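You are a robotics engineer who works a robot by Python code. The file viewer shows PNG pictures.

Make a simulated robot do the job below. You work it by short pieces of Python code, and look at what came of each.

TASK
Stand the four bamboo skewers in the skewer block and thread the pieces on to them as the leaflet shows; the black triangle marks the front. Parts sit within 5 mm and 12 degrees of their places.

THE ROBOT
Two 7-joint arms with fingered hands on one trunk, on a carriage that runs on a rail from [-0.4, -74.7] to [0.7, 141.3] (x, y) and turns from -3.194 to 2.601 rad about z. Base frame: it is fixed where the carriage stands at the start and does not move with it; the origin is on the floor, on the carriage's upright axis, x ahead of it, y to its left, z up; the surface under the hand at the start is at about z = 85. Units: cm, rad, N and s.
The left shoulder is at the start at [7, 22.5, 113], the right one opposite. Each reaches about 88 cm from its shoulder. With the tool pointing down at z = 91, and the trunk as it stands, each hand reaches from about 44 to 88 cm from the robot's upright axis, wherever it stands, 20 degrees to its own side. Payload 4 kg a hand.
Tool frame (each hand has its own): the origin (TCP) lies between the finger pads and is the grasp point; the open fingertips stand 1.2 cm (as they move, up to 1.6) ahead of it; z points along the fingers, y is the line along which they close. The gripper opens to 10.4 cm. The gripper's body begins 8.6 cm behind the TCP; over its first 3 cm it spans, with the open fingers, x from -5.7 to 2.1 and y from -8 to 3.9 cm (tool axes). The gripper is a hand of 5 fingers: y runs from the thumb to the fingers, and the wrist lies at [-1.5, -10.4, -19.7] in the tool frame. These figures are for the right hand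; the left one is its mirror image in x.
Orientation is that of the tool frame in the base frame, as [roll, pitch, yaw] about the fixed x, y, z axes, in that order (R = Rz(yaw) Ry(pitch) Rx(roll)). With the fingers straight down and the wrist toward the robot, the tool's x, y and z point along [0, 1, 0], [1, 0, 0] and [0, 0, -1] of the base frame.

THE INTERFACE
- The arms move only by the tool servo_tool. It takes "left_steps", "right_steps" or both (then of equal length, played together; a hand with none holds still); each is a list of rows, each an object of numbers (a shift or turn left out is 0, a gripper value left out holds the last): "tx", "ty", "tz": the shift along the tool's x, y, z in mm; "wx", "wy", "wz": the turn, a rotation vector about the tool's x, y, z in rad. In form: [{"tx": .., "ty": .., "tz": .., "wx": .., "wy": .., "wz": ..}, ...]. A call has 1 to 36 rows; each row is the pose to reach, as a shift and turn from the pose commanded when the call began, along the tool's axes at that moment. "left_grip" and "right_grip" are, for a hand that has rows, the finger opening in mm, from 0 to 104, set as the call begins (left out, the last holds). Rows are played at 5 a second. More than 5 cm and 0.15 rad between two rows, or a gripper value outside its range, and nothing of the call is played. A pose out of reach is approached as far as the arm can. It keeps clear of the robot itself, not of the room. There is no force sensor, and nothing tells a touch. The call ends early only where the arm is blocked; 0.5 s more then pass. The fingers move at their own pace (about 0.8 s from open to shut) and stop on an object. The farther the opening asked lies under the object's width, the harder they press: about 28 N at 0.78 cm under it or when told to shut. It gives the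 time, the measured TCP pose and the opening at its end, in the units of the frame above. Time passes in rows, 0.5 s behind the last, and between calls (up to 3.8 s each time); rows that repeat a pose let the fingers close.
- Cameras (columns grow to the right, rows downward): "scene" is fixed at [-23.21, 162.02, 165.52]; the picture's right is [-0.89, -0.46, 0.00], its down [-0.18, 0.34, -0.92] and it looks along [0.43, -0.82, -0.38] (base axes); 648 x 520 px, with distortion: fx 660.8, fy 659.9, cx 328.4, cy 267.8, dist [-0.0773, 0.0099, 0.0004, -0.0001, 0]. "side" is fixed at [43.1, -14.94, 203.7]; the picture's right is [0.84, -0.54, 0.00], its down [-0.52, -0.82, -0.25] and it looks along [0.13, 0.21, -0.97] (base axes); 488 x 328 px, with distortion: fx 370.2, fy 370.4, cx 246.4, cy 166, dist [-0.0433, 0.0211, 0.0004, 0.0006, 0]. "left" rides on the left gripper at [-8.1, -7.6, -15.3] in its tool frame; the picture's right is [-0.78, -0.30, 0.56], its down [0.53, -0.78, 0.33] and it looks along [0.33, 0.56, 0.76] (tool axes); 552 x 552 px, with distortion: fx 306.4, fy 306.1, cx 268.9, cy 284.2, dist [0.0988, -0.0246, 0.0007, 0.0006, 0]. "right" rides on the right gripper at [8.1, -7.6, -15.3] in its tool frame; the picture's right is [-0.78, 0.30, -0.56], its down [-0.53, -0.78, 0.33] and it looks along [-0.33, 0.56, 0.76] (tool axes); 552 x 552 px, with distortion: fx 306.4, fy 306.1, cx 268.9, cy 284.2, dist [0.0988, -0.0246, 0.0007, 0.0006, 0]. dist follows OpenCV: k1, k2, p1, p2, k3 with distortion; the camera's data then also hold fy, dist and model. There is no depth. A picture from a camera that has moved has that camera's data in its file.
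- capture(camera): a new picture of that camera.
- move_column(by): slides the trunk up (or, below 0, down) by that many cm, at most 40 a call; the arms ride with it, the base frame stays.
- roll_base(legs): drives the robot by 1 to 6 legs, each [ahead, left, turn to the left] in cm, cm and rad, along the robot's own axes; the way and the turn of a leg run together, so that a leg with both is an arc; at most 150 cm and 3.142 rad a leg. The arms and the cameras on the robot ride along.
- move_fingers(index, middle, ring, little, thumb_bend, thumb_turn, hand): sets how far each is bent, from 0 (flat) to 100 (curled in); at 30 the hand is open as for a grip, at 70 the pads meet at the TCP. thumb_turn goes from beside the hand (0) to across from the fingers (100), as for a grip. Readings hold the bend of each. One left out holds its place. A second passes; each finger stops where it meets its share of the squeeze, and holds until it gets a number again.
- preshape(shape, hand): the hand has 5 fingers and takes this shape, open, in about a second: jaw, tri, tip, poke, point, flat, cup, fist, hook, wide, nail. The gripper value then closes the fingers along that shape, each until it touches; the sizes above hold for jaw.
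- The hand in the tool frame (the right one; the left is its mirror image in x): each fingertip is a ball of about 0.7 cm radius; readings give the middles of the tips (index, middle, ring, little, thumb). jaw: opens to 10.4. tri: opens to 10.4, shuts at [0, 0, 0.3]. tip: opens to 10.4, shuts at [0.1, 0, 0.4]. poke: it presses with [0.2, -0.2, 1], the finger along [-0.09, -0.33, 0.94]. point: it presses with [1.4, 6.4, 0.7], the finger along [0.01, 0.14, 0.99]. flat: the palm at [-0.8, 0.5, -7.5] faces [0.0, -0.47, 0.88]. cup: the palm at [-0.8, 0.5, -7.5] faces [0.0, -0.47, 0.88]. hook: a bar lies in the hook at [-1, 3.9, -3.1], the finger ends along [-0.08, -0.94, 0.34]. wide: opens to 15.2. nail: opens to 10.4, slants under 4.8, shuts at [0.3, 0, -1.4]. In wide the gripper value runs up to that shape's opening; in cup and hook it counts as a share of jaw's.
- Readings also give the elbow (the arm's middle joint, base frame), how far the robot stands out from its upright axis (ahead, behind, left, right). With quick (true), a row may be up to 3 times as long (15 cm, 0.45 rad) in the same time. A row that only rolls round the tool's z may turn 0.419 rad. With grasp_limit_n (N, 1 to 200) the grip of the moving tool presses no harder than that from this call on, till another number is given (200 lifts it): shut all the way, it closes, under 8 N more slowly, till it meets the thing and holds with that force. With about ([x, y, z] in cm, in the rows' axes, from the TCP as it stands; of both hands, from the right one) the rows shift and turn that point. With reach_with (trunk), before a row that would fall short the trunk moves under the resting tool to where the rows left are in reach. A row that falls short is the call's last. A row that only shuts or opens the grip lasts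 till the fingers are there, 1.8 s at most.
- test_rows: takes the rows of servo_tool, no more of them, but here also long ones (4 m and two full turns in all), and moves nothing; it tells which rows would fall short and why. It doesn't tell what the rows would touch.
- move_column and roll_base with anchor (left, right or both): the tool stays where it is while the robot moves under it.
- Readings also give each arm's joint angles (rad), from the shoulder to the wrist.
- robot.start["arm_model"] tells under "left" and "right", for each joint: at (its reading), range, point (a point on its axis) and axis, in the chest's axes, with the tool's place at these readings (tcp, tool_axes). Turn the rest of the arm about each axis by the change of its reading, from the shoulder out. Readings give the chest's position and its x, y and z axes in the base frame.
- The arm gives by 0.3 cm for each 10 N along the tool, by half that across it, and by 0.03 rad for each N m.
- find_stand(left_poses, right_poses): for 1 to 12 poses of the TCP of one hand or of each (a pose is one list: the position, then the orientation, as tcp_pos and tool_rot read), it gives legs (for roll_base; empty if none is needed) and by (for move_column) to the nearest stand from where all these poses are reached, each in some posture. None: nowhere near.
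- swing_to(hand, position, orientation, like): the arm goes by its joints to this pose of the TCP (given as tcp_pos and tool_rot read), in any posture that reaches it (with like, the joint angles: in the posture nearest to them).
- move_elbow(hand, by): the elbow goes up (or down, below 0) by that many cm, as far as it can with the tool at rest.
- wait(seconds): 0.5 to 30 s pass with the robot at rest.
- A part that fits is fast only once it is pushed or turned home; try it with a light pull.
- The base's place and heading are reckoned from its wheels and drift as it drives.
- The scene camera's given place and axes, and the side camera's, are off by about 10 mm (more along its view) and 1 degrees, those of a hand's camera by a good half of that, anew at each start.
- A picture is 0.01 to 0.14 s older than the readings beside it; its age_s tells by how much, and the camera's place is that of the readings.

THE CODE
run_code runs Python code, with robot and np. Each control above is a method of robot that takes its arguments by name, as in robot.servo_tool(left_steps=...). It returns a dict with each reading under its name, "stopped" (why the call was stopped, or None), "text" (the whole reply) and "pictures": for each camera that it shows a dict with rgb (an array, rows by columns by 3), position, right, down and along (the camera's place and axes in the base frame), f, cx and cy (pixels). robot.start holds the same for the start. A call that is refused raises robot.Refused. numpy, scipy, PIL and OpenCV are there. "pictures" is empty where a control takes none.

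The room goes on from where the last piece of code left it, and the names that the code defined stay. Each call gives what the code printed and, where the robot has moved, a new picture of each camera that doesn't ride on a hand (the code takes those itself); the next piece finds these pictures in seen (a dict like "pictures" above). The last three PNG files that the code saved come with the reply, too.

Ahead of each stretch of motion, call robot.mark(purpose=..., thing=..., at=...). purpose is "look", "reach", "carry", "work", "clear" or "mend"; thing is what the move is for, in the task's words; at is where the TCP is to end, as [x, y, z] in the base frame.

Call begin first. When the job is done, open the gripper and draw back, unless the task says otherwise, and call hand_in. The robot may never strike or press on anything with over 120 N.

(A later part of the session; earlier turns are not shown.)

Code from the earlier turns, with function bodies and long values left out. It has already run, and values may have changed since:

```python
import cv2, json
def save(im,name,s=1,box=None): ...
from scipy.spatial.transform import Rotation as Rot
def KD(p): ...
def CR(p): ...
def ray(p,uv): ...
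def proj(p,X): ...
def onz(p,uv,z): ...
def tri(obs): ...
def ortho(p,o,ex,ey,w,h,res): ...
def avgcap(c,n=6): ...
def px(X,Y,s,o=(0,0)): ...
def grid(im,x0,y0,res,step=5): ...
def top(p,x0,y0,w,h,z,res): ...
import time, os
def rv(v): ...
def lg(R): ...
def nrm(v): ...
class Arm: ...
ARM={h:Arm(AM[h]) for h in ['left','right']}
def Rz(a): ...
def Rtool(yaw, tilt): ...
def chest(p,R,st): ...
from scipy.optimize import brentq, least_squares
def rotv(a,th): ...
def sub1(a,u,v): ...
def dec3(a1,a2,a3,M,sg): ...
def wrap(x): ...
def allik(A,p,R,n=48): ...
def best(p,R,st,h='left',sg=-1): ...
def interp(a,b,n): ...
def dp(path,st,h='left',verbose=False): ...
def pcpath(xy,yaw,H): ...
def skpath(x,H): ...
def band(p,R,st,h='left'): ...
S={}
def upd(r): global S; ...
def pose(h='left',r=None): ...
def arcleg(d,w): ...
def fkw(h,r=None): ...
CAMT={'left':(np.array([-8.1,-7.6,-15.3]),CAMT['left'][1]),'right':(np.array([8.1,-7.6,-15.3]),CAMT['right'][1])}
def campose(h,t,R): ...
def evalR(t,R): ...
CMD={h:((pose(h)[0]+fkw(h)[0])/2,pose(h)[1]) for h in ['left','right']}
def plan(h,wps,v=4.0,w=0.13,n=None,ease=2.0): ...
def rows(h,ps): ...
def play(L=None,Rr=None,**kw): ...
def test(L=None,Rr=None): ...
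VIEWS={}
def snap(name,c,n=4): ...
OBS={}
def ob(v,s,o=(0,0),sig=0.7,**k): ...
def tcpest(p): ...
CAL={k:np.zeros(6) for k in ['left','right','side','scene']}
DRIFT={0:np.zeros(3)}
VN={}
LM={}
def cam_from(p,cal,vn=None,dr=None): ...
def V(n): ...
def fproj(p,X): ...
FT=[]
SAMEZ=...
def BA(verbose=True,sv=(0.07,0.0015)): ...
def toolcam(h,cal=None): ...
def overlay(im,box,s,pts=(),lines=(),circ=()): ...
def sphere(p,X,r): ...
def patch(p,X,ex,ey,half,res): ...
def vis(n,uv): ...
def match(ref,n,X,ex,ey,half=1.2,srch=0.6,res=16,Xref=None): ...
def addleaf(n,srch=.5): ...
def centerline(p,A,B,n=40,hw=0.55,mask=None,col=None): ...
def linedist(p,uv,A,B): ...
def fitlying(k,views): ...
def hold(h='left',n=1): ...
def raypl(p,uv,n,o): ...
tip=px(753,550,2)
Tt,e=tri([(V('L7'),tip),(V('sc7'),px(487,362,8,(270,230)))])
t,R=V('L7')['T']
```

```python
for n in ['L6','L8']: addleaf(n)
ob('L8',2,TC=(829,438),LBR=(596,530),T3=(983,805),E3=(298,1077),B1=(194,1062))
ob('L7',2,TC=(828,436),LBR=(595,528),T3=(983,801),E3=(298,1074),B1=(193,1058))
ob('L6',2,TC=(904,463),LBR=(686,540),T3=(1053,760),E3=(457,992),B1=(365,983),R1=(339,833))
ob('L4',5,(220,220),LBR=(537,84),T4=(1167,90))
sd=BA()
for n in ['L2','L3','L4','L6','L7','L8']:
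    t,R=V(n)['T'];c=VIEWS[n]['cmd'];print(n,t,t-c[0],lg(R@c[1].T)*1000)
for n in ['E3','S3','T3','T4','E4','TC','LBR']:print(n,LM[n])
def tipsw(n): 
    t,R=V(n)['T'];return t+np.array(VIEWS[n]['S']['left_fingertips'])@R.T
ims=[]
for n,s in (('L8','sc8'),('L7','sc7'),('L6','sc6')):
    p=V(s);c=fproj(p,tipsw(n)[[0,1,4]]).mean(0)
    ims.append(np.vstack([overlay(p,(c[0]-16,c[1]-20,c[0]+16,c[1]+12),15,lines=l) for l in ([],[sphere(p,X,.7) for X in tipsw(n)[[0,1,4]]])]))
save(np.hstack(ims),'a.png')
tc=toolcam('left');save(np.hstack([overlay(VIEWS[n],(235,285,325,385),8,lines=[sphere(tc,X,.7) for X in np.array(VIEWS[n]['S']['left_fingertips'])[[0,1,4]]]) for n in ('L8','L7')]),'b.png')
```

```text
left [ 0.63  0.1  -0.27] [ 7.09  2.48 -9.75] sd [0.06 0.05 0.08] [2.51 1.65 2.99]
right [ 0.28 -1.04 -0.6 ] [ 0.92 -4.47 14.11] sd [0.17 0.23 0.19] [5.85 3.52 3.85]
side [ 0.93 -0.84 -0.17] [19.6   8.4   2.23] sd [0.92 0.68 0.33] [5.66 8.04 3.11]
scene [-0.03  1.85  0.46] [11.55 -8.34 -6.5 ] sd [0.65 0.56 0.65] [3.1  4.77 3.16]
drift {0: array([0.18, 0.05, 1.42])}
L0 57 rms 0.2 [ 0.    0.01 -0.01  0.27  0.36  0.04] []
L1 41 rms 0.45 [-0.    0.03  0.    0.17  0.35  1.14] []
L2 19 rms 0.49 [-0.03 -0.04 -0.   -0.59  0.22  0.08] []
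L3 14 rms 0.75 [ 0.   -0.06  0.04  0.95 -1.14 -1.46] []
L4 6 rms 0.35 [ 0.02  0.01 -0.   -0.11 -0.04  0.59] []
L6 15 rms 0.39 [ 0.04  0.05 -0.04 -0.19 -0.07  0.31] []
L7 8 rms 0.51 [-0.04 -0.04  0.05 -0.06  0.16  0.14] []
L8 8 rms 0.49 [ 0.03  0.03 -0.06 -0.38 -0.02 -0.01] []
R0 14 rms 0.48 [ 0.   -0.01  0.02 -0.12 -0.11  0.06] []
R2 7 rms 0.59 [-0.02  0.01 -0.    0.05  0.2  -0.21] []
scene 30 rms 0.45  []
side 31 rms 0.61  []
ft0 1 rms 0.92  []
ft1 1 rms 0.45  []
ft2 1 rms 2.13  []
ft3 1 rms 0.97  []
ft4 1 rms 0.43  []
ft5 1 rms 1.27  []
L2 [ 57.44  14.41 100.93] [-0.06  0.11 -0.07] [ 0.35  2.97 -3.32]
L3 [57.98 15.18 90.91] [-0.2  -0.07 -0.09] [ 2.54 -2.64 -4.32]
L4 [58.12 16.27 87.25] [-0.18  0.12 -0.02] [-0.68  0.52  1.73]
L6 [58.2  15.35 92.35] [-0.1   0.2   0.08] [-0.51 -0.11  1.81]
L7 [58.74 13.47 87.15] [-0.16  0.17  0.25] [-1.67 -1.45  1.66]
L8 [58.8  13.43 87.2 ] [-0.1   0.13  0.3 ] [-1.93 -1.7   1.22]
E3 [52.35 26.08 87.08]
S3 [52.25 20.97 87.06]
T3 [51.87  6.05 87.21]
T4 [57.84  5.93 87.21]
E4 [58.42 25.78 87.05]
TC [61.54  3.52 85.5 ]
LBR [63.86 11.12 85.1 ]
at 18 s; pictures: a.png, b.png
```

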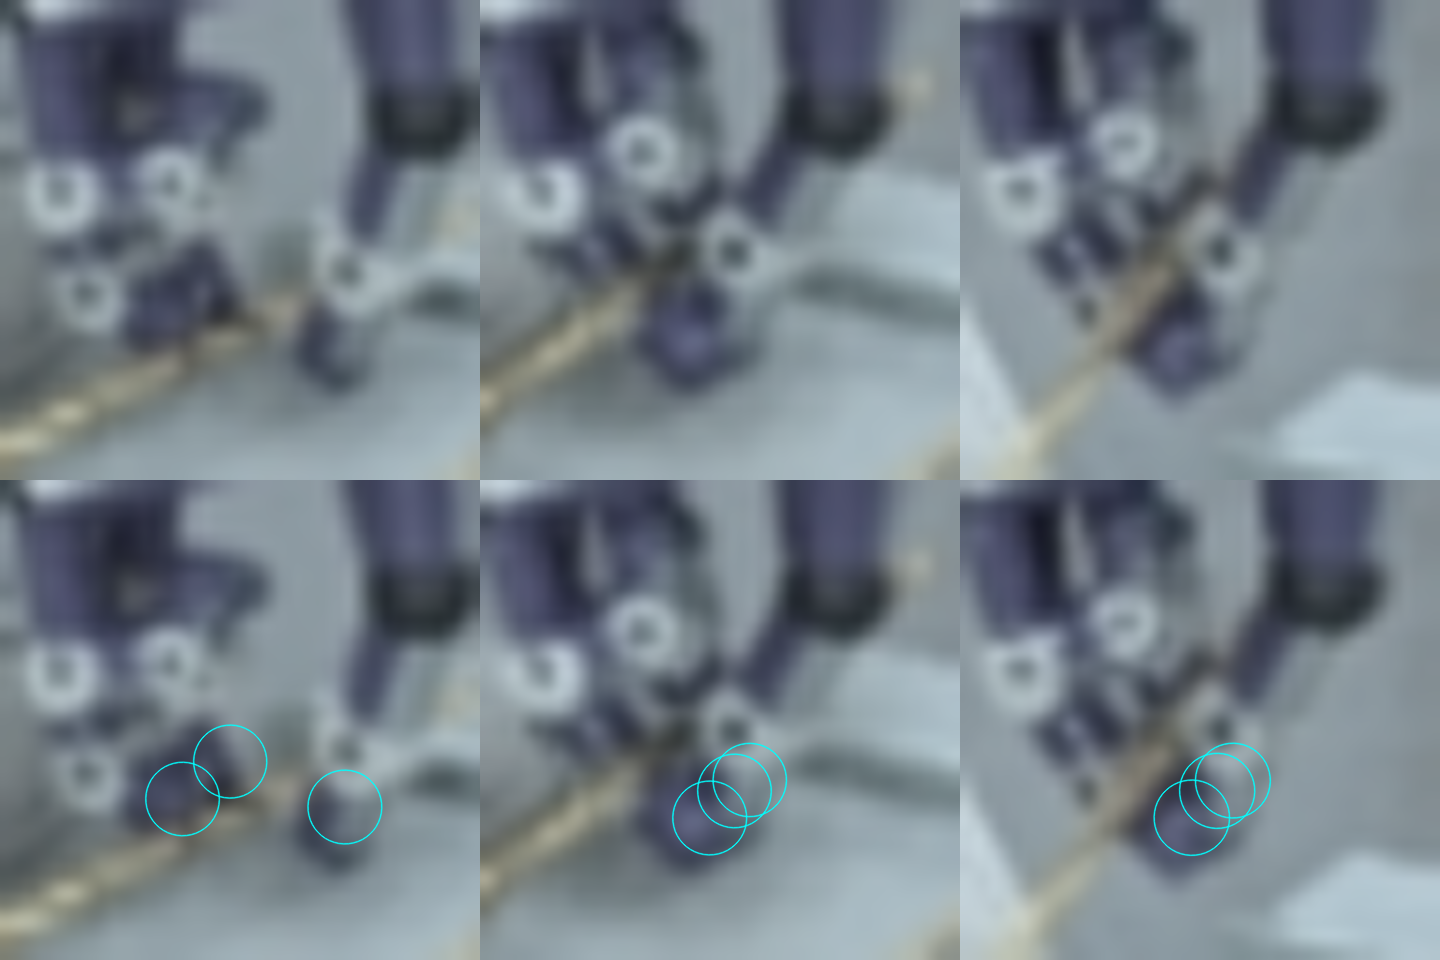

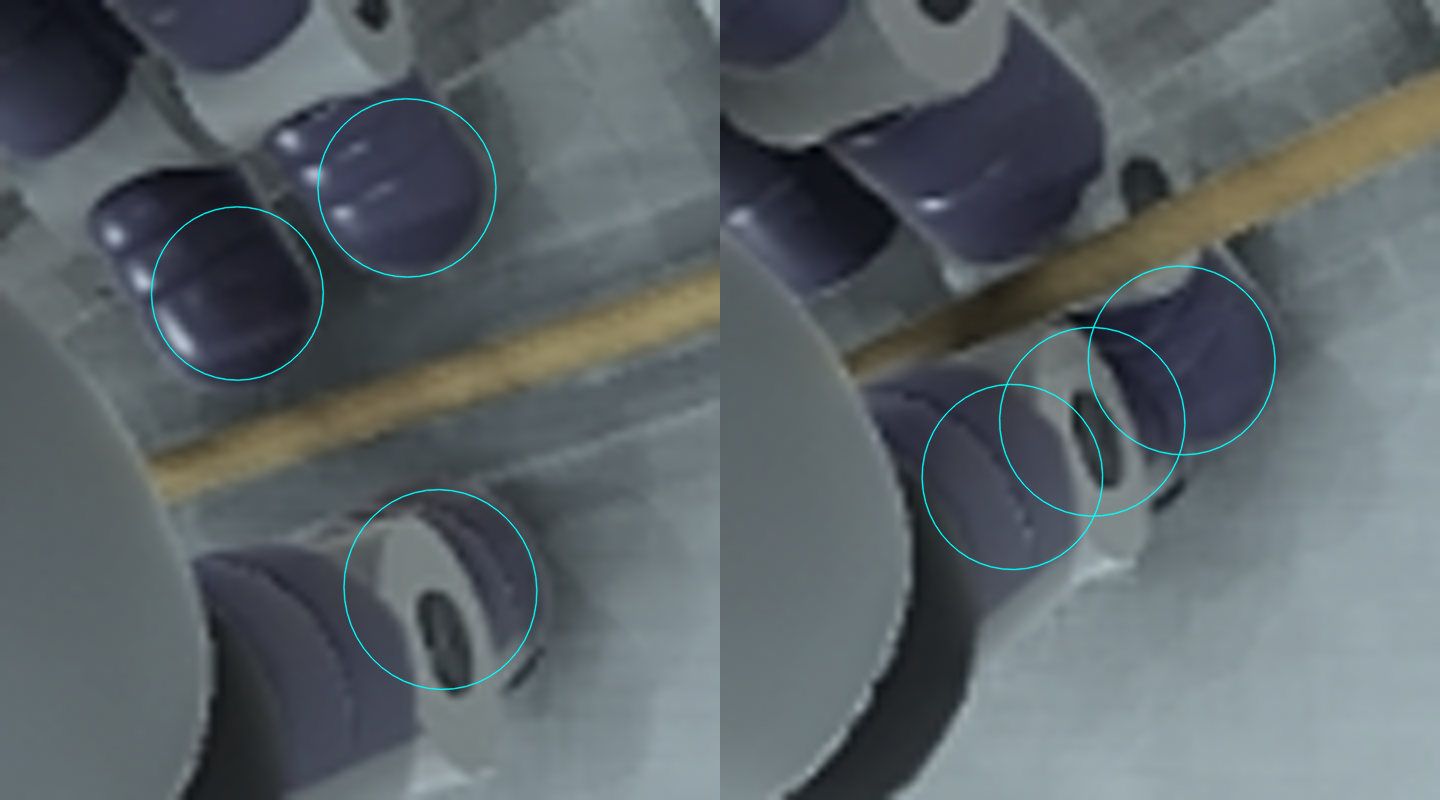

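```python
def crop0(n,s):
    c=fproj(V(s),tipsw(n)[[0,1,4]]).mean(0);return (int(c[0]-16),int(c[1]-20))
o8=crop0('L8','sc8');o7=crop0('L7','sc7')
t,R=V('L8')['T']
for nm,a,b,k in [('index',(400,188),(207,288),0),('middle',(230,297),(165,322),1),('thumb',(447,580),(337,352),4)]:
    X,e=tri([(V('L8'),px(*a,8,(235,285))),(V('sc8'),px(*b,15,o8))]);print(nm,X,e,R.T@(X-t),VIEWS['L8']['S']['left_fingertips'][k])
for k in (3,2): A,B=fitlying(k,['L0','L1','L2','L3','L4','L6','L7','L8','R0'])
A,B=fitlying(3,['L0','L1','L2','L3','L4','L6','L7','L8','R0'])
for s in ['sc8','scene']:
    c=centerline(V(s),A+(B-A)*.3,A+(B-A)*.9,hw=.9);print(len(c),linedist(V(s),c[:,:2],A,B).mean(),linedist(V(s),c[:,:2],A+[0,0,.1],B+[0,0,.1]).mean())
A4,B4=fitlying(4,['L0','L1','L2','L3','L4','R0'])
p=V('L8');save(np.hstack([overlay(p,(140,490,225,552),9),overlay(V('L3'),(205,455,290,517),9)]),'a.png')
```

```text
index [60.67 12.68 86.7 ] [array([-1.3, -1.4]), array([0.4, 0.3])] [-0.71  1.88  0.5 ] [-0.9, 1.6, 0.29]
middle [60.64 14.43 86.73] [array([-1.1, -1.2]), array([0.3, 0.2])] [1.04 1.83 0.47] [0.86, 1.65, 0.36]
thumb [57.56 13.57 86.46] [array([0.6, 0.7]), array([-0.2, -0.1])] [ 0.11 -1.24  0.74] [-0.01, -1.4, 0.25]
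3 [52.36 26.08 87.15] [51.91  6.05 87.15] {'L1': (25, np.float64(-0.01), np.float64(0.45)), 'L2': (35, np.float64(0.12), np.float64(0.41)), 'L3': (29, np.float64(-0.25), np.float64(0.39)), 'L4': (29, np.float64(-0.37), np.float64(0.38)), 'L6': (29, np.float64(0.05), np.float64(0.39)), 'L7': (31, np.float64(0.25), np.float64(0.38)), 'L8': (31, np.float64(0.14), np.float64(0.38)), 'R0': (22, np.float64(0.22), np.float64(0.46))}
2 [46.33 26.1  87.12] [45.92  6.25 87.12] {'L2': (39, np.float64(0.01), np.float64(0.38)), 'R0': (8, np.float64(-0.01), np.float64(0.5))}
3 [52.36 26.08 87.15] [51.91  6.05 87.15] {'L1': (25, np.float64(-0.01), np.float64(0.45)), 'L2': (35, np.float64(0.12), np.float64(0.41)), 'L3': (29, np.float64(-0.25), np.float64(0.39)), 'L4': (29, np.float64(-0.37), np.float64(0.38)), 'L6': (29, np.float64(0.05), np.float64(0.39)), 'L7': (31, np.float64(0.25), np.float64(0.38)), 'L8': (31, np.float64(0.14), np.float64(0.38)), 'R0': (22, np.float64(0.22), np.float64(0.46))}
38 0.43889601920176036 0.6913345358031474
40 0.4236864467099366 0.6757937471381428
4 [58.35 25.78 87.09] [57.9   5.93 87.09] {'L0': (13, np.float64(-0.05), np.float64(0.49)), 'L1': (40, np.float64(-0.07), np.float64(0.51)), 'L2': (35, np.float64(0.07), np.float64(0.43)), 'L3': (23, np.float64(0.0), np.float64(0.41)), 'L4': (21, np.float64(-0.07), np.float64(0.4)), 'R0': (36, np.float64(0.16), np.float64(0.48))}
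at 18 s; pictures: a.png
```

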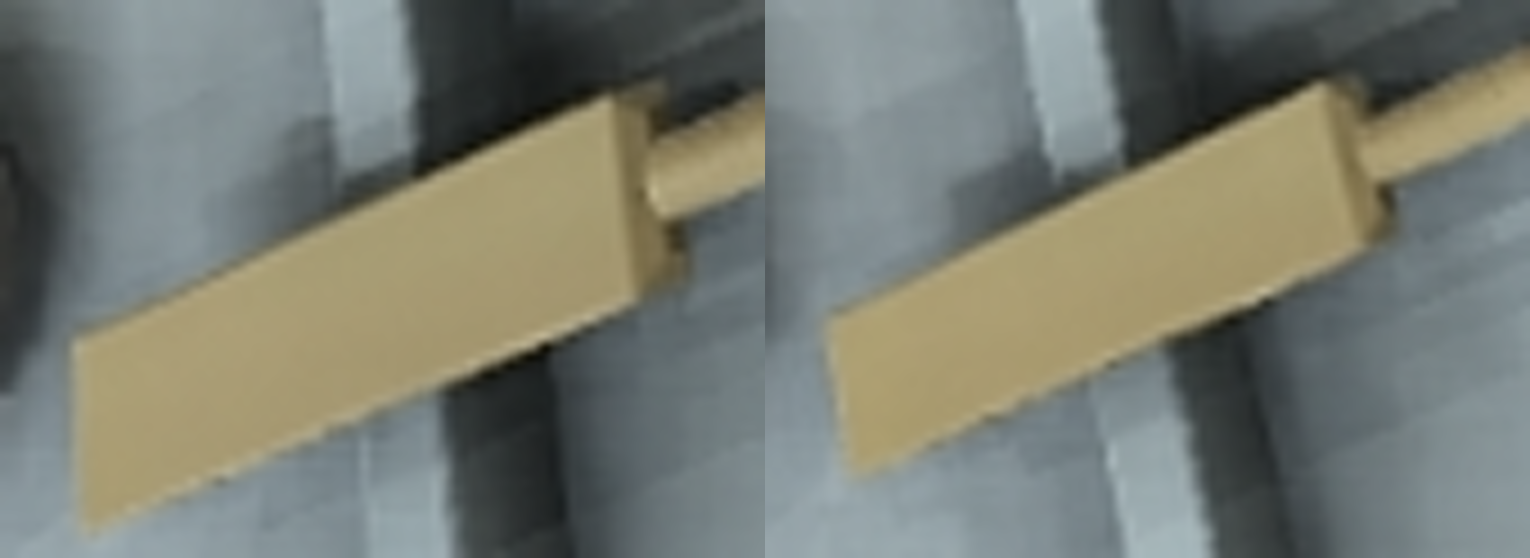

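```python
ns=['L2','L3','L4','L5','L6','L7','L8']
CH=(np.mean([VIEWS[n]['S']['chest position'] for n in ns],0),Rot.from_matrix([np.array(VIEWS[n]['S']['chest axes']).T for n in ns]).mean().as_matrix());print(CH)
def fkc(r,h='left'):
    t,R,_,_=ARM[h].fk(np.array(r[h+'_joint angles']));return CH[1]@t+CH[0],CH[1]@R
for n in ns:
    p=VIEWS[n];t,R=fkc(p['S']);c=p['cmd'];tc_,Rc_=CAMT['left'];R1=Rot.from_matrix(CR(p).T@Rc_).as_matrix()
    print(n,'fk',t-c[0],(lg(R@c[1].T)*1000).round(1),'read',pose('left',p['S'])[0]-c[0],'cam',p['position']-R1@tc_-c[0],p['S']['left_fingertips'][4],p['S']['chest position'])
def tile(items,half=9,s=14,cols=6):
    ims=[]
    for v,X in items:
        p=V(v);c=fproj(p,X)[0] if len(X)==3 else np.array(X);o=(int(round(c[0]))-half,int(round(c[1]))-half)
        im=overlay(p,(o[0],o[1],o[0]+2*half,o[1]+2*half),s,pts=[c]);cv2.putText(im,'%s %d,%d'%(v,*o),(3,14),0,.5,(255,0,0));ims.append(im)
    while len(ims)%cols: ims.append(ims[0]*0)
    return np.vstack([np.hstack(ims[i:i+cols]) for i in range(0,len(ims),cols)])
save(tile([(v,LM[n]) for n in ['E3','S3','TC'] for v in ['L2','L3','L6','L8']]+[(v,LM['T3']) for v in ['L2','L3','L6','L8']],half=14,s=10,cols=4),'a.png')
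```

```text
(array([ -0.13, -37.76, 123.03]), array([[ 0.96,  0.27, -0.  ],
       [-0.27,  0.96, -0.  ],
       [ 0.  ,  0.  ,  1.  ]]))
L2 fk [-0.    0.1  -0.11] [ 0.7  4.  -4.2] read [ 0.01  0.14 -0.07] cam [-0.05  0.17 -0.07] [0.01, -1.99, 0.34] [-0.11, -37.76, 123.03]
L3 fk [-0.07 -0.18 -0.09] [ 0.1 -3.  -3.1] read [-0.14 -0.04 -0.09] cam [-0.26  0.02 -0.19] [0.01, -1.99, 0.34] [-0.12, -37.75, 123.03]
L4 fk [-0.13  0.14 -0.04] [1.2 1.2 0.2] read [-0.07  0.12  0.  ] cam [-0.32  0.1  -0.04] [0.01, -1.99, 0.34] [-0.11, -37.75, 123.02]
L5 fk [-0.06  0.12  0.03] [ 0.1 -0.7  1. ] read [-0.07  0.11  0.02] cam [-0.31  0.1  -0.03] [0.07, -0.57, 0.34] [-0.12, -37.75, 123.02]
L6 fk [-0.09  0.2  -0.06] [0.6 2.7 0.9] read [-0.08  0.16  0.15] cam [-0.21  0.14  0.1 ] [-0.01, -0.05, 0.12] [-0.12, -37.76, 123.02]
L7 fk [0.02 0.15 0.19] [-2.3 -1.7  1.6] read [-0.03  0.11  0.17] cam [-0.23  0.31  0.23] [-0.01, -0.05, 0.12] [-0.17, -37.76, 123.03]
L8 fk [0.06 0.13 0.24] [-2.5 -1.7  1.6] read [-0.07  0.11  0.41] cam [-0.19  0.1   0.29] [-0.01, -1.4, 0.25] [-0.14, -37.77, 123.03]
at 18 s; pictures: a.png
```

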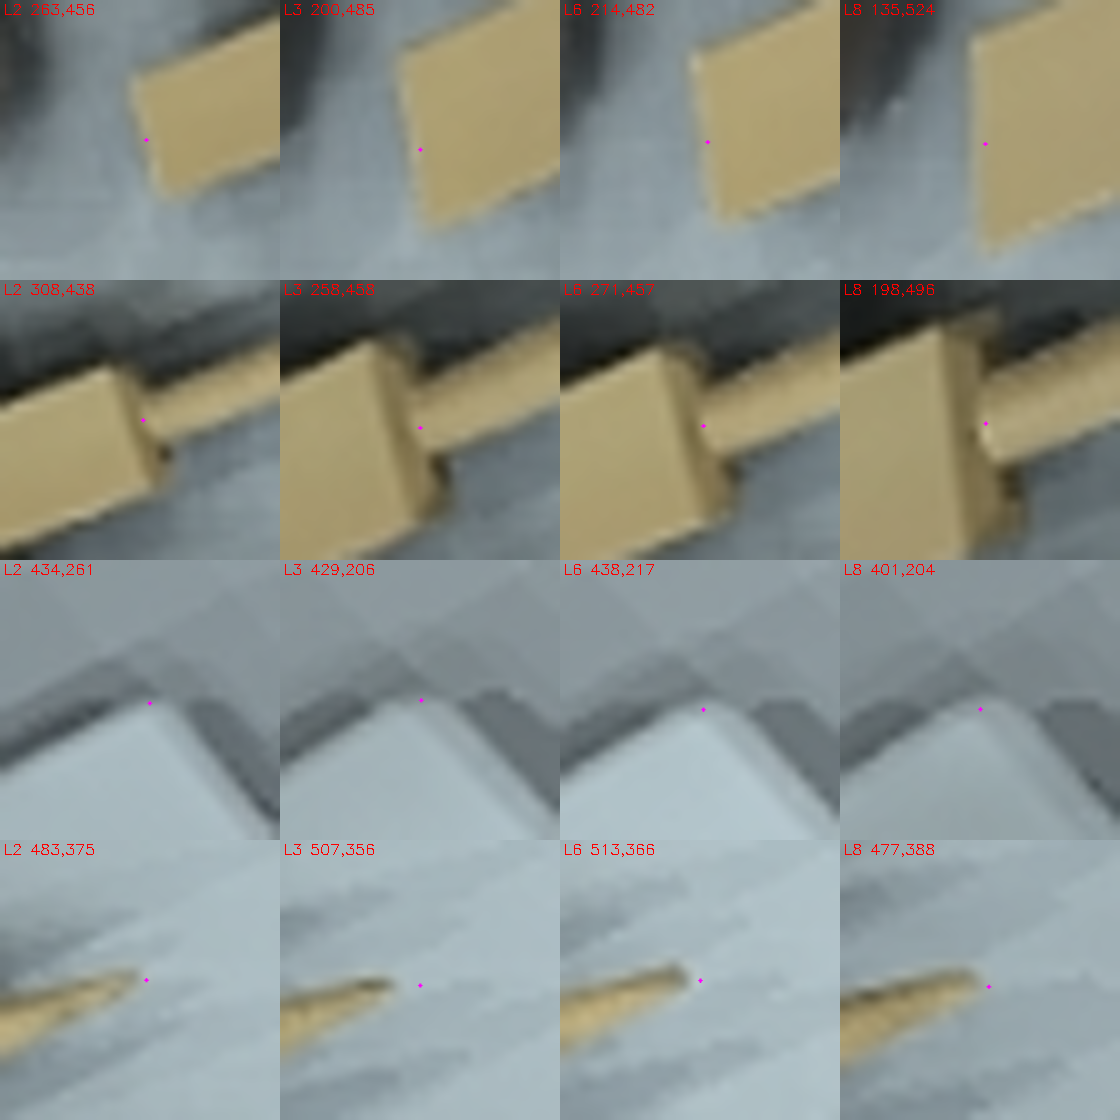

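```python
p=V('L8')
for zt in (86.8,86.95):
  for a,b in [((408,10),(510,10)),((443,550),(560,550))]:
    A=onz(p,px(*a,9,(140,490)),zt)[0];r=ray(p,px(*b,9,(140,490)))[0];B=p['position']+r*(A[1]-p['position'][1])/r[1];print(A,B,A[2]-B[2])
  A=onz(p,px(612,95,9,(140,490)),zt+.45)[0];r=ray(p,px(663,78,9,(140,490)))[0];B=p['position']+r*(A[1]-p['position'][1])/r[1];print('paddle',A,B,A[2]-B[2])
  print(onz(p,[px(*q,9,(140,490)) for q in [(612,95),(637,300),(73,342),(85,535)]],zt+.45))
def cyl(p,C,r,h):
    th=np.linspace(0,2*np.pi,49);c=np.c_[np.cos(th)*r,np.sin(th)*r,0*th];return [fproj(p,C+c),fproj(p,C+c-[0,0,h])]
ims=[]
for v in ['L6','L0']:
  for n,r,h in [('R1',1.2,3.0),('G1',1.7,2.0)]:
    p=V(v);c=fproj(p,LM[n]-[0,0,h/2])[0];ims.append(overlay(p,(c[0]-28,c[1]-28,c[0]+28,c[1]+28),9,lines=cyl(p,LM[n],r,h)))
save(np.vstack([np.hstack(ims[:2]),np.hstack(ims[2:])]),'a.png');print(LM['R1'],LM['G1'])
```

```text
[53.73 23.1  86.8 ] [53.58 23.1  85.91] 0.8930904866090259
[51.05 23.31 86.8 ] [50.81 23.31 85.87] 0.9304856025770647
paddle [52.73 21.01 87.25] [52.74 21.01 86.8 ] 0.4527611737398871
[[52.73 21.01 87.25]
 [51.75 21.05 87.25]
 [52.83 25.94 87.25]
 [51.85 25.91 87.25]]
[53.7  22.94 86.95] [53.56 22.94 86.07] 0.8847021814436289
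[51.05 23.15 86.95] [50.81 23.15 86.03] 0.921746065762548
paddle [52.71 20.87 87.4 ] [52.72 20.87 86.95] 0.4483853389692882
[[52.71 20.87 87.4 ]
 [51.74 20.91 87.4 ]
 [52.82 25.75 87.4 ]
 [51.85 25.72 87.4 ]]
[59.21 29.46 88.49] [58.83 34.07 87.58]
at 18 s; pictures: a.png
```

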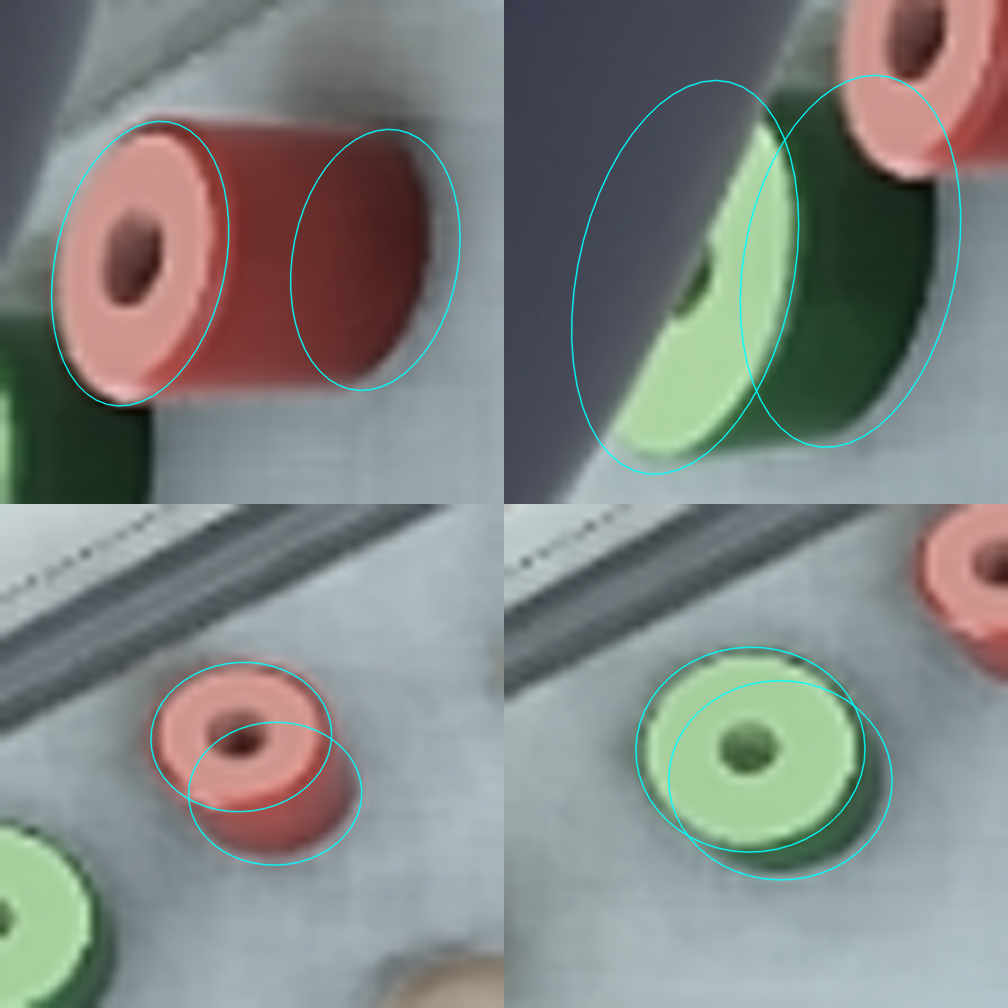

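```python
import inspect
for k in [k for k in OBS if k[1] in('TC','LBR','S3','S4') or (k[1][0]=='T' and len(k[1])==2)]: OBS[k]=(OBS[k][0],1.5)
for k in [k for k in OBS if k[1][0]=='E' and len(k[1])==2]: OBS[k]=(OBS[k][0],1.2)
def tcpest(p):
    h=p['cam'];c,Rc=CAMT[h];R1=Rot.from_matrix(CR(p).T@Rc).as_matrix();t1=p['position']-R1@c
    t2,R2=pose(h,p['S']);t3,R3=fkw(h,p['S'])
    if h=='left': return (t1+t2+t3)/3,Rot.from_matrix([R1,R2,R3]).mean().as_matrix()
    return (t1+t2)/2,Rot.from_matrix([R1,R2]).mean().as_matrix()
for p in VIEWS.values(): p.pop('tcp',None)
PRI={'left':(np.array([0.48,-0.10,-0.55]),0.06)}
def BA(verbose=True,sv=(0.06,0.0015),show=None):
    from collections import Counter
    cnt=Counter(n for v,n in OBS);names=[n for n in cnt if cnt[n]>1]
    for n in names:
        if n not in LM: LM[n]=tri([(V(v),OBS[(v,m)][0]) for v,m in OBS if m==n])[0]
    vs=sorted({v for v,n in OBS});hv=[v for v in vs if VIEWS[v]['cam'] in CAMT];idx={n:i for i,n in enumerate(names)};ck=list(CAL);dk=list(DRIFT)
    ov={v:[(idx[n],*OBS[(w,n)]) for w,n in OBS if w==v and n in idx] for v in vs}
    ov={v:(np.array([a[0] for a in o]),np.array([a[1] for a in o]),np.array([a[2] for a in o])) for v,o in ov.items() if o}
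    x0=np.r_[np.concatenate([CAL[c] for c in ck]),np.concatenate([DRIFT[d] for d in dk]),np.concatenate([VN.get(v,np.zeros(6)) for v in hv]),np.concatenate([LM[n] for n in names])]
    a=24;b=a+3*len(dk);c_=b+6*len(hv)
    sg=np.r_[[.6]*3,[.01]*3,[.6]*3,[.01]*3,([1.2]*3+[.017]*3)*2,[.4,.4,.005]*len(dk),([sv[0]]*3+[sv[1]]*3)*len(hv)]
    gz=[[idx[n] for n in g if n in idx] for g in SAMEZ]
    def un(x): return dict(zip(ck,x[:a].reshape(4,6))),dict(zip(dk,x[a:b].reshape(-1,3))),dict(zip(hv,x[b:c_].reshape(-1,6))),x[c_:].reshape(-1,3)
    cache={}
    def res(x,split=False):
        cal,dr,vn,X=un(x);out={}
        for v,(i,uv,s) in ov.items():
            p=VIEWS[v];d=dr.get(p.get('stand',1));key=(cal[p['cam']].tobytes(),vn[v].tobytes() if v in vn else 0,None if d is None else d.tobytes(),X[i].tobytes())
            if cache.get(v,(0,))[0]!=key:
                o=(fproj(cam_from(p,cal[p['cam']],vn.get(v),d),X[i])-uv)/s[:,None]
                if split or v not in cache or fresh[0]: cache[v]=(key,o)
            else: o=cache[v][1]
            out[v]=o
        for k,(h,Xt,uv) in enumerate(FT): out['ft%d'%k]=(fproj(toolcam(h,cal[h]),Xt)-uv)/2.5
        if split: return out
        return np.concatenate([o.ravel() for o in out.values()]+[x[:c_]/sg]+[(X[g,2]-X[g,2].mean())/0.03 for g in gz if len(g)>1]+[(cal[h][:3]-m)/s for h,(m,s) in PRI.items()])
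    fresh=[True];sc=np.r_[sg,np.ones(3*len(names))*.3]
    def jac(x):
        fresh[0]=True;f0=res(x);fresh[0]=False;J=np.empty((len(f0),len(x)))
        for j in range(len(x)):
            y=x.copy();y[j]+=sc[j]*1e-4;J[:,j]=(res(y)-f0)/(sc[j]*1e-4)
        return J
    r=least_squares(res,x0,jac=jac,loss='soft_l1',f_scale=2,x_scale=sc,max_nfev=15)
    cal,dr,vn,X=un(r.x);CAL.update(cal);DRIFT.update(dr);VN.update(vn);LM.update(zip(names,X))
    cov=np.linalg.inv(r.jac.T@r.jac);sd=np.sqrt(np.diag(cov))
    if verbose:
        for k,c in enumerate(ck): print(c,CAL[c][:3],CAL[c][3:]*1000,'sd',sd[6*k:6*k+3],sd[6*k+3:6*k+6]*1000)
        print('drift',{k:v*[1,1,1000] for k,v in DRIFT.items()})
        for v,o in res(r.x,True).items():
            if v in ov and (show is None or v in show): print(v,len(o),'rms',np.sqrt((o**2).mean()).round(2),VN[v]*[1,1,1,1e3,1e3,1e3] if v in VN else '',[(names[ov[v][0][j]],o[j].round(1)) for j in range(len(o)) if np.abs(o[j]).max()>3])
    return dict(zip(names,sd[c_:].reshape(-1,3)))
t0=time.time();sd=BA();print(time.time()-t0)
A,B=fitlying(3,['L0','L1','L2','L3','L4','L6','L7','L8','R0']);ZS=A[2]
p=V('L8');Tt=onz(p,px(797,598,2),ZS)[0]
d=nrm([.22,1,0])
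for it in range(2):
    c=centerline(p,Tt+d*1,Tt+d*7.5,hw=.5);Q=onz(p,c[:,:2],ZS);k=np.polyfit(Q[:,1],Q[:,0],1);d=nrm([k[0],1,0]);print(k,np.degrees(np.arctan(k[0])),Tt,np.polyval(k,Tt[1]))
print(onz(V('si8'),fproj(V('si8'),Tt+d*19.9),ZS),V('L8')['T'][0])
save(overlay(V('si8'),(215,115,265,190),12,lines=[fproj(V('si8'),[Tt,Tt+d*19.9])]),'a.png')
```

```text
left [ 0.47 -0.07 -0.53] [  4.35   2.89 -13.45] sd [0.05 0.05 0.06] [2.42 1.48 3.35]
right [ 0.21 -1.07 -0.83] [-0.1  -4.54 11.43] sd [0.19 0.24 0.19] [6.03 3.66 4.21]
side [ 0.57 -0.73  0.12] [17.38  5.55  5.06] sd [0.9  0.71 0.33] [5.83 7.91 3.41]
scene [-0.56  1.27  0.64] [12.09 -8.92 -3.48] sd [0.69 0.53 0.67] [3.22 4.95 3.42]
drift {0: array([ 0.1 , -0.  ,  1.11])}
L0 57 rms 0.16 [-0.    0.01 -0.01  0.27  0.41 -0.05] []
L1 41 rms 0.42 [0.   0.02 0.01 0.31 0.18 0.78] []
L2 19 rms 0.28 [-0.03 -0.02 -0.02 -0.56  0.24 -0.  ] []
L3 14 rms 0.43 [-0.01 -0.04  0.01  0.65 -0.36 -0.73] []
L4 6 rms 0.21 [ 0.01 -0.    0.01 -0.11 -0.01  0.19] []
L6 15 rms 0.35 [ 0.05  0.03  0.01 -0.5  -0.62  0.39] []
L7 8 rms 0.28 [-0.03 -0.03  0.02  0.28  0.16  0.09] []
L8 8 rms 0.28 [ 0.01  0.02 -0.04 -0.11  0.1  -0.15] []
R0 14 rms 0.27 [ 0.   -0.01  0.01 -0.17 -0.12  0.12] []
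R2 7 rms 0.59 [-0.01  0.01  0.    0.11  0.22 -0.23] []
scene 30 rms 0.41  []
side 31 rms 0.49  []
10.241772174835205
3 [52.21 25.92 87.35] [51.83  5.9  87.35] {'L1': (25, np.float64(0.04), np.float64(0.45)), 'L2': (35, np.float64(0.04), np.float64(0.41)), 'L3': (28, np.float64(-0.27), np.float64(0.39)), 'L4': (28, np.float64(-0.09), np.float64(0.38)), 'L6': (29, np.float64(-0.05), np.float64(0.39)), 'L7': (32, np.float64(0.19), np.float64(0.39)), 'L8': (32, np.float64(0.09), np.float64(0.38)), 'R0': (22, np.float64(0.11), np.float64(0.46))}
[ 0.23 55.64] 13.092077933121406 [57.12  6.52 87.35] 57.15647732601153
[ 0.23 55.64] 13.087041110903682 [57.12  6.52 87.35] 57.15663107190761
[[61.62 25.9  87.35]] [58.84 13.43 87.18]
at 18 s; pictures: a.png
```

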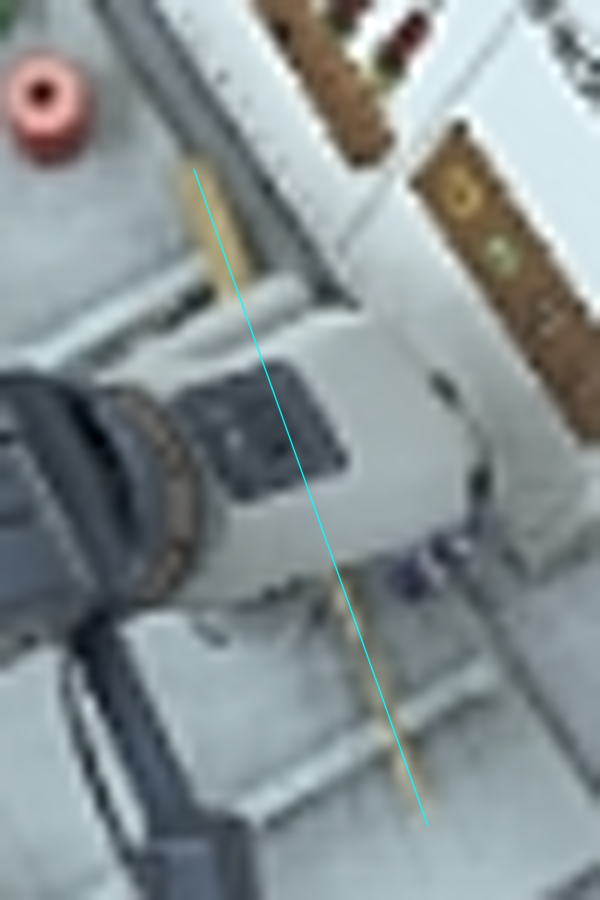

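```python
robot.mark(purpose='reach',thing='bamboo skewer',at=[59.5,16.5,87.7])
play(plan('left',[([58.95,13.7,87.75],Rtool(-6,0)),([59.58,16.45,87.73],Rtool(-13.1,0))],v=1.2))
snap('L9','left');print(S['left_fingertips'])
def sticktool(n,z=0.35,a=-9.3,b=-2.0):
    p=dict(toolcam('left'));p['rgb']=VIEWS[n]['rgb'];A=np.array([a,0,z]);B=np.array([b,0,z])
    for it in range(3):
        c=centerline(p,A,B,hw=.9 if it==0 else .5);Q=onz(p,c[:,:2],z);k=np.polyfit(Q[:,0],Q[:,1],1);A[1]=np.polyval(k,a);B[1]=np.polyval(k,b)
    print(n,'y at tcp',k[1].round(3),'slope deg',np.degrees(k[0]).round(2),'n',len(c),'rms',(Q[:,1]-np.polyval(k,Q[:,0])).std().round(3));return k,c
sticktool('L9');sticktool('L4',z=-0.1)
save(overlay(VIEWS['L9'],(220,220,480,420),4),'a.png')
```

```text
left n 5 cmd [59.58 16.45 87.73] read-cmd [0.05 0.18 0.03] rot mrad [-1.6  2.   5.8] open 1.35 q [0.82, 1.611, -1.374, 1.262, 2.255, -0.489, -0.71] elbow [22.43, 14.69, 122.94] chest z 123.03
[[-0.95, 1.35, 0.38], [0.81, 1.49, 0.43], [2.49, -0.68, -5.53], [3.58, -0.82, -6.17], [-0.04, -1.52, 0.28]]
L9 y at tcp -0.1 slope deg -0.92 n 40 rms 0.003
L4 y at tcp -0.134 slope deg -0.01 n 40 rms 0.003
at 19 s; pictures: scene, side, a.png
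```

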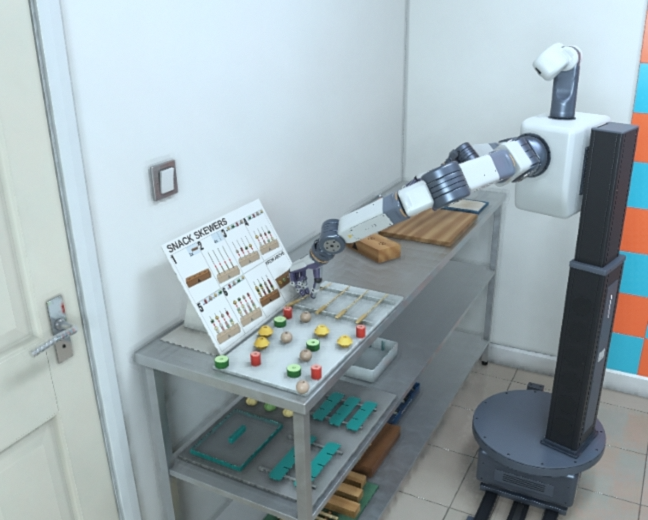

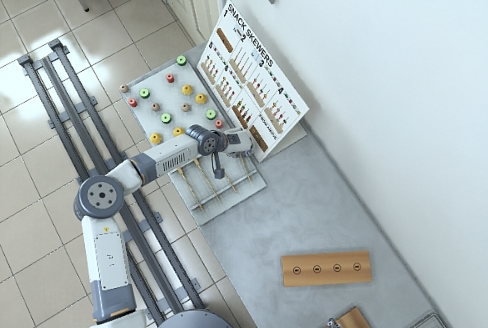

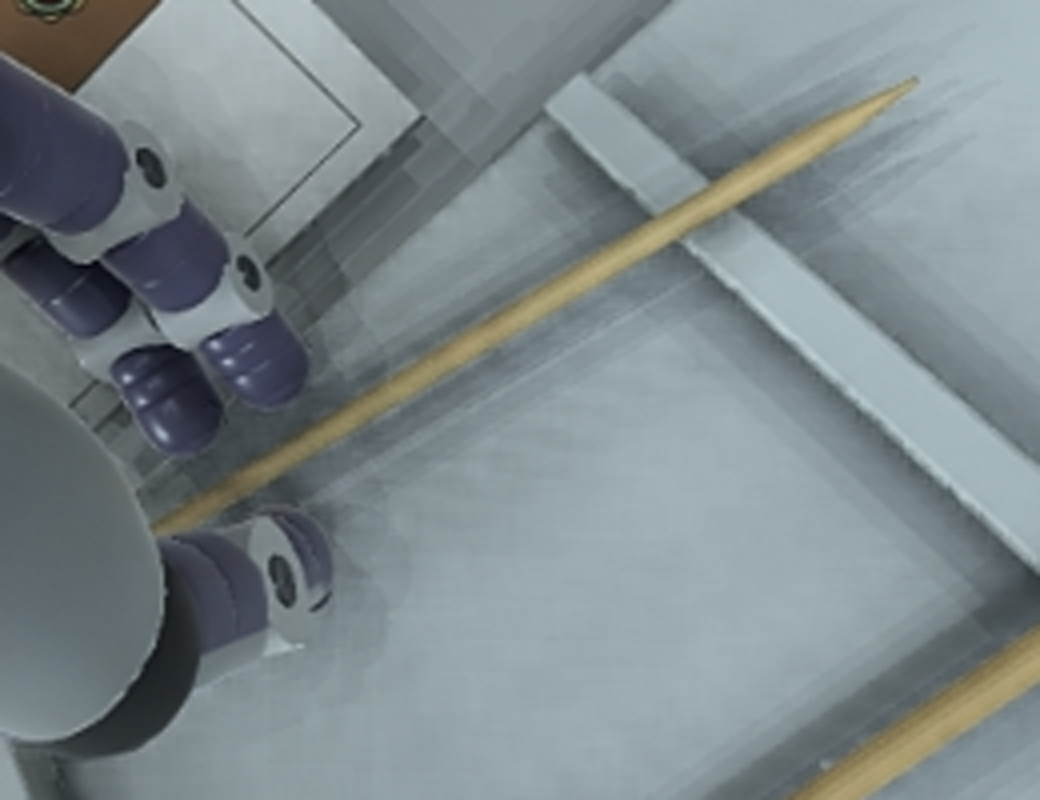

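```python
play(hold(),left_grip=1.5);print(S['left_fingertips'])
snap('L10','left');sticktool('L10')
save(np.vstack([overlay(VIEWS[n],(220,220,480,400),4) for n in ['L9','L10']]),'a.png')
```

```text
left n 1 cmd [59.58 16.45 87.73] read-cmd [ 0.08 -0.03  0.46] rot mrad [-1.3 -5.4 -1.2] open 0.02 q [0.82, 1.616, -1.372, 1.269, 2.262, -0.487, -0.719] elbow [21.98, 14.66, 123.23] chest z 123.01
[[-0.91, 0.08, 0.32], [1.09, 0.37, 0.24], [2.45, -0.72, -5.95], [3.6, -0.81, -6.5], [0.11, -0.1, 0.06]]
L10 y at tcp -0.323 slope deg 2.02 n 40 rms 0.002
at 20 s; pictures: scene, side, a.png
```

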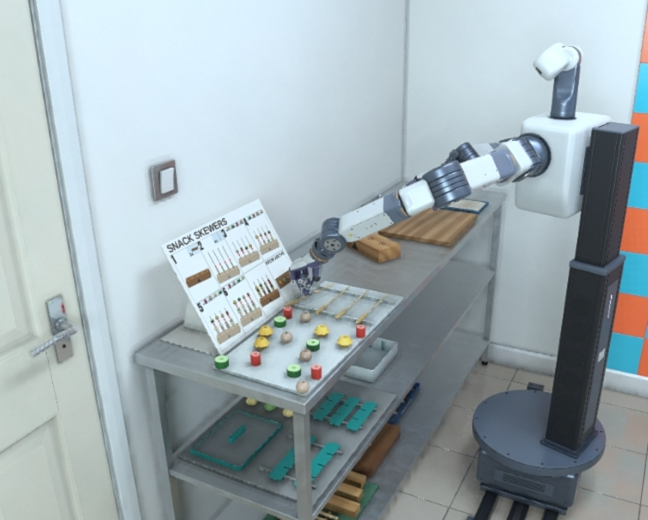

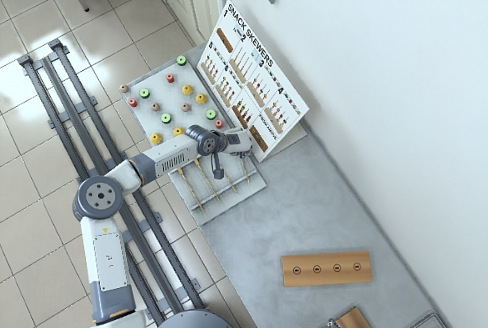

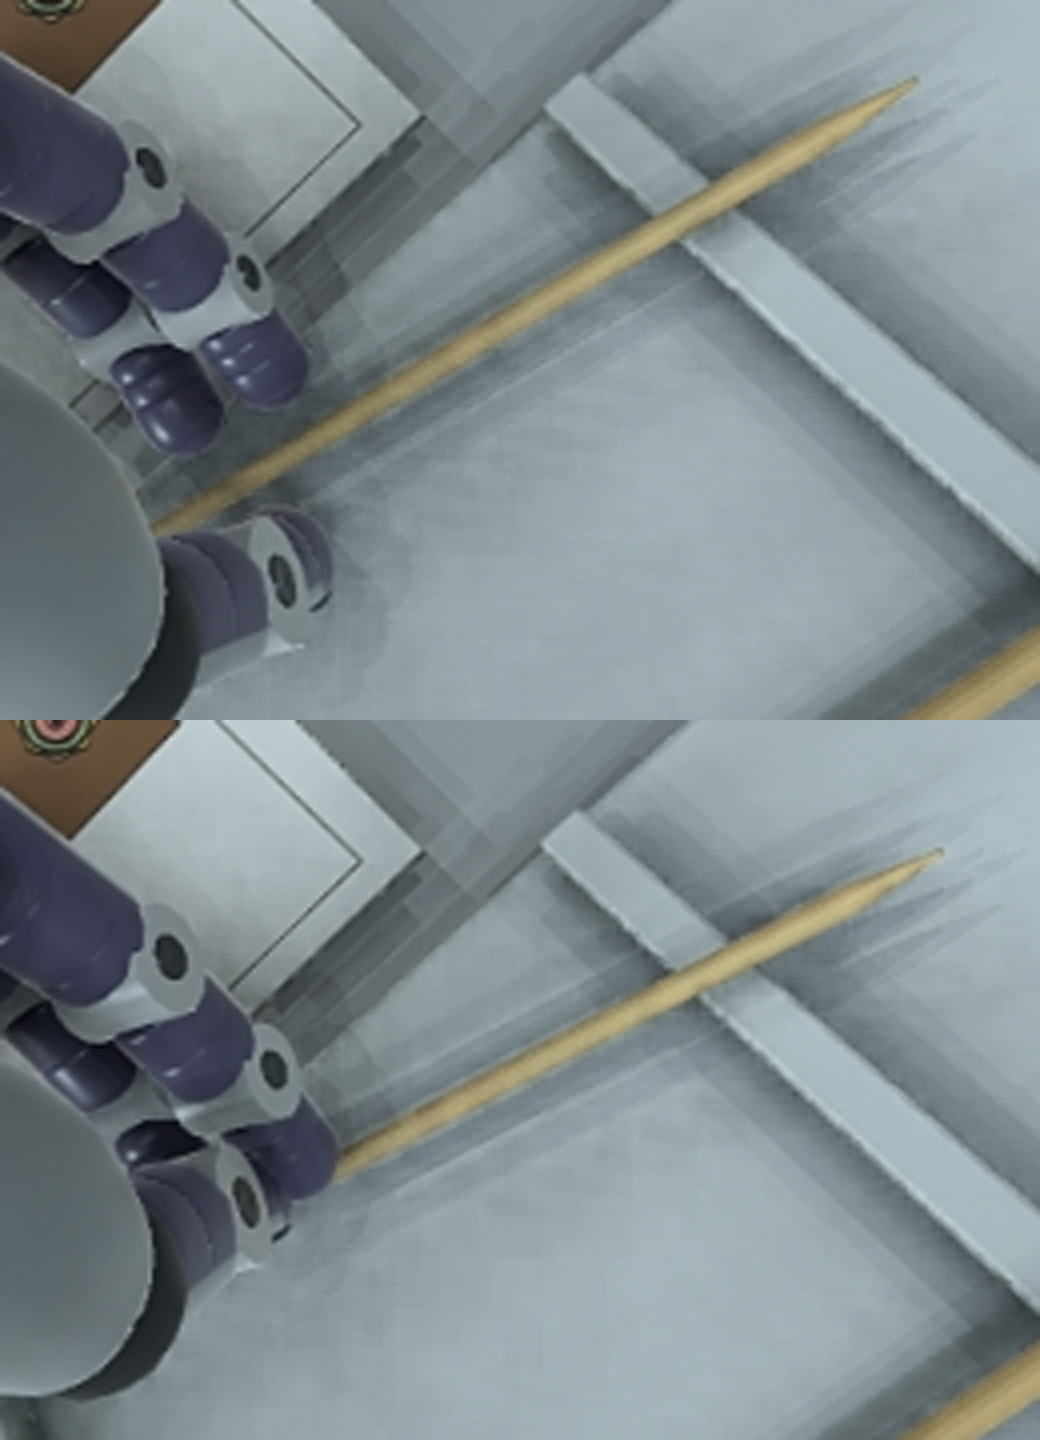

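```python
robot.mark(purpose='mend',thing='bamboo skewer',at=[58.7,19,96])
play(hold(),left_grip=18)
snap('L11','left');sticktool('L11')
t,R=CMD['left']
L=plan('left',[(t+[0,0,2.5],R),([58.7,18.5,96],Rtool(-13,-45))]);test(L)
play(L)
upd(robot.preshape(shape='tip',hand='left'));print(S['left_fingertips'],S['left_opening'],S['left_bend'])
snap('L12','left');save(VIEWS['L12'],'a.png',2);snap('sc12','scene');snap('si12','side');save(VIEWS['sc12'],'b.png',8,(270,210,390,320))
```

```text
left n 1 cmd [59.58 16.45 87.73] read-cmd [0.01 0.05 0.1 ] rot mrad [-0.6 -2.5 -0.2] open 1.83 q [0.819, 1.613, -1.377, 1.265, 2.267, -0.485, -0.728] elbow [22.19, 14.77, 122.77] chest z 123.08
L11 y at tcp -0.139 slope deg 1.7 n 40 rms 0.003
every row is in reach
left fingertips at the last pose, as now bent (base frame): [[60.1, 17.9, 95.1], [60.4, 19.2, 96.3], [57.4, 16.6, 101.7], [57.4, 17.0, 102.9], [57.0, 19.2, 95.8]]
left n 12 cmd [58.7 18.5 96. ] read-cmd [ 0.01 -0.02  0.11] rot mrad [-2.1  1.6  1.2] open 1.83 q [0.852, 1.765, -1.351, 1.81, 0.374, -0.728, 0.653] elbow [18.48, 15.26, 126.16] chest z 123.09
[[-0.1, 5.74, 0.23], [0.83, -0.35, -4.54], [2.54, -0.65, -5.55], [3.61, -0.77, -6.25], [0.03, -5.96, 0.2]] 9.87 [30.0, 92.0, 95.0, 96.0, 33.0, 98.0]
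at 25 s; pictures: scene, side, a.png, b.png
```

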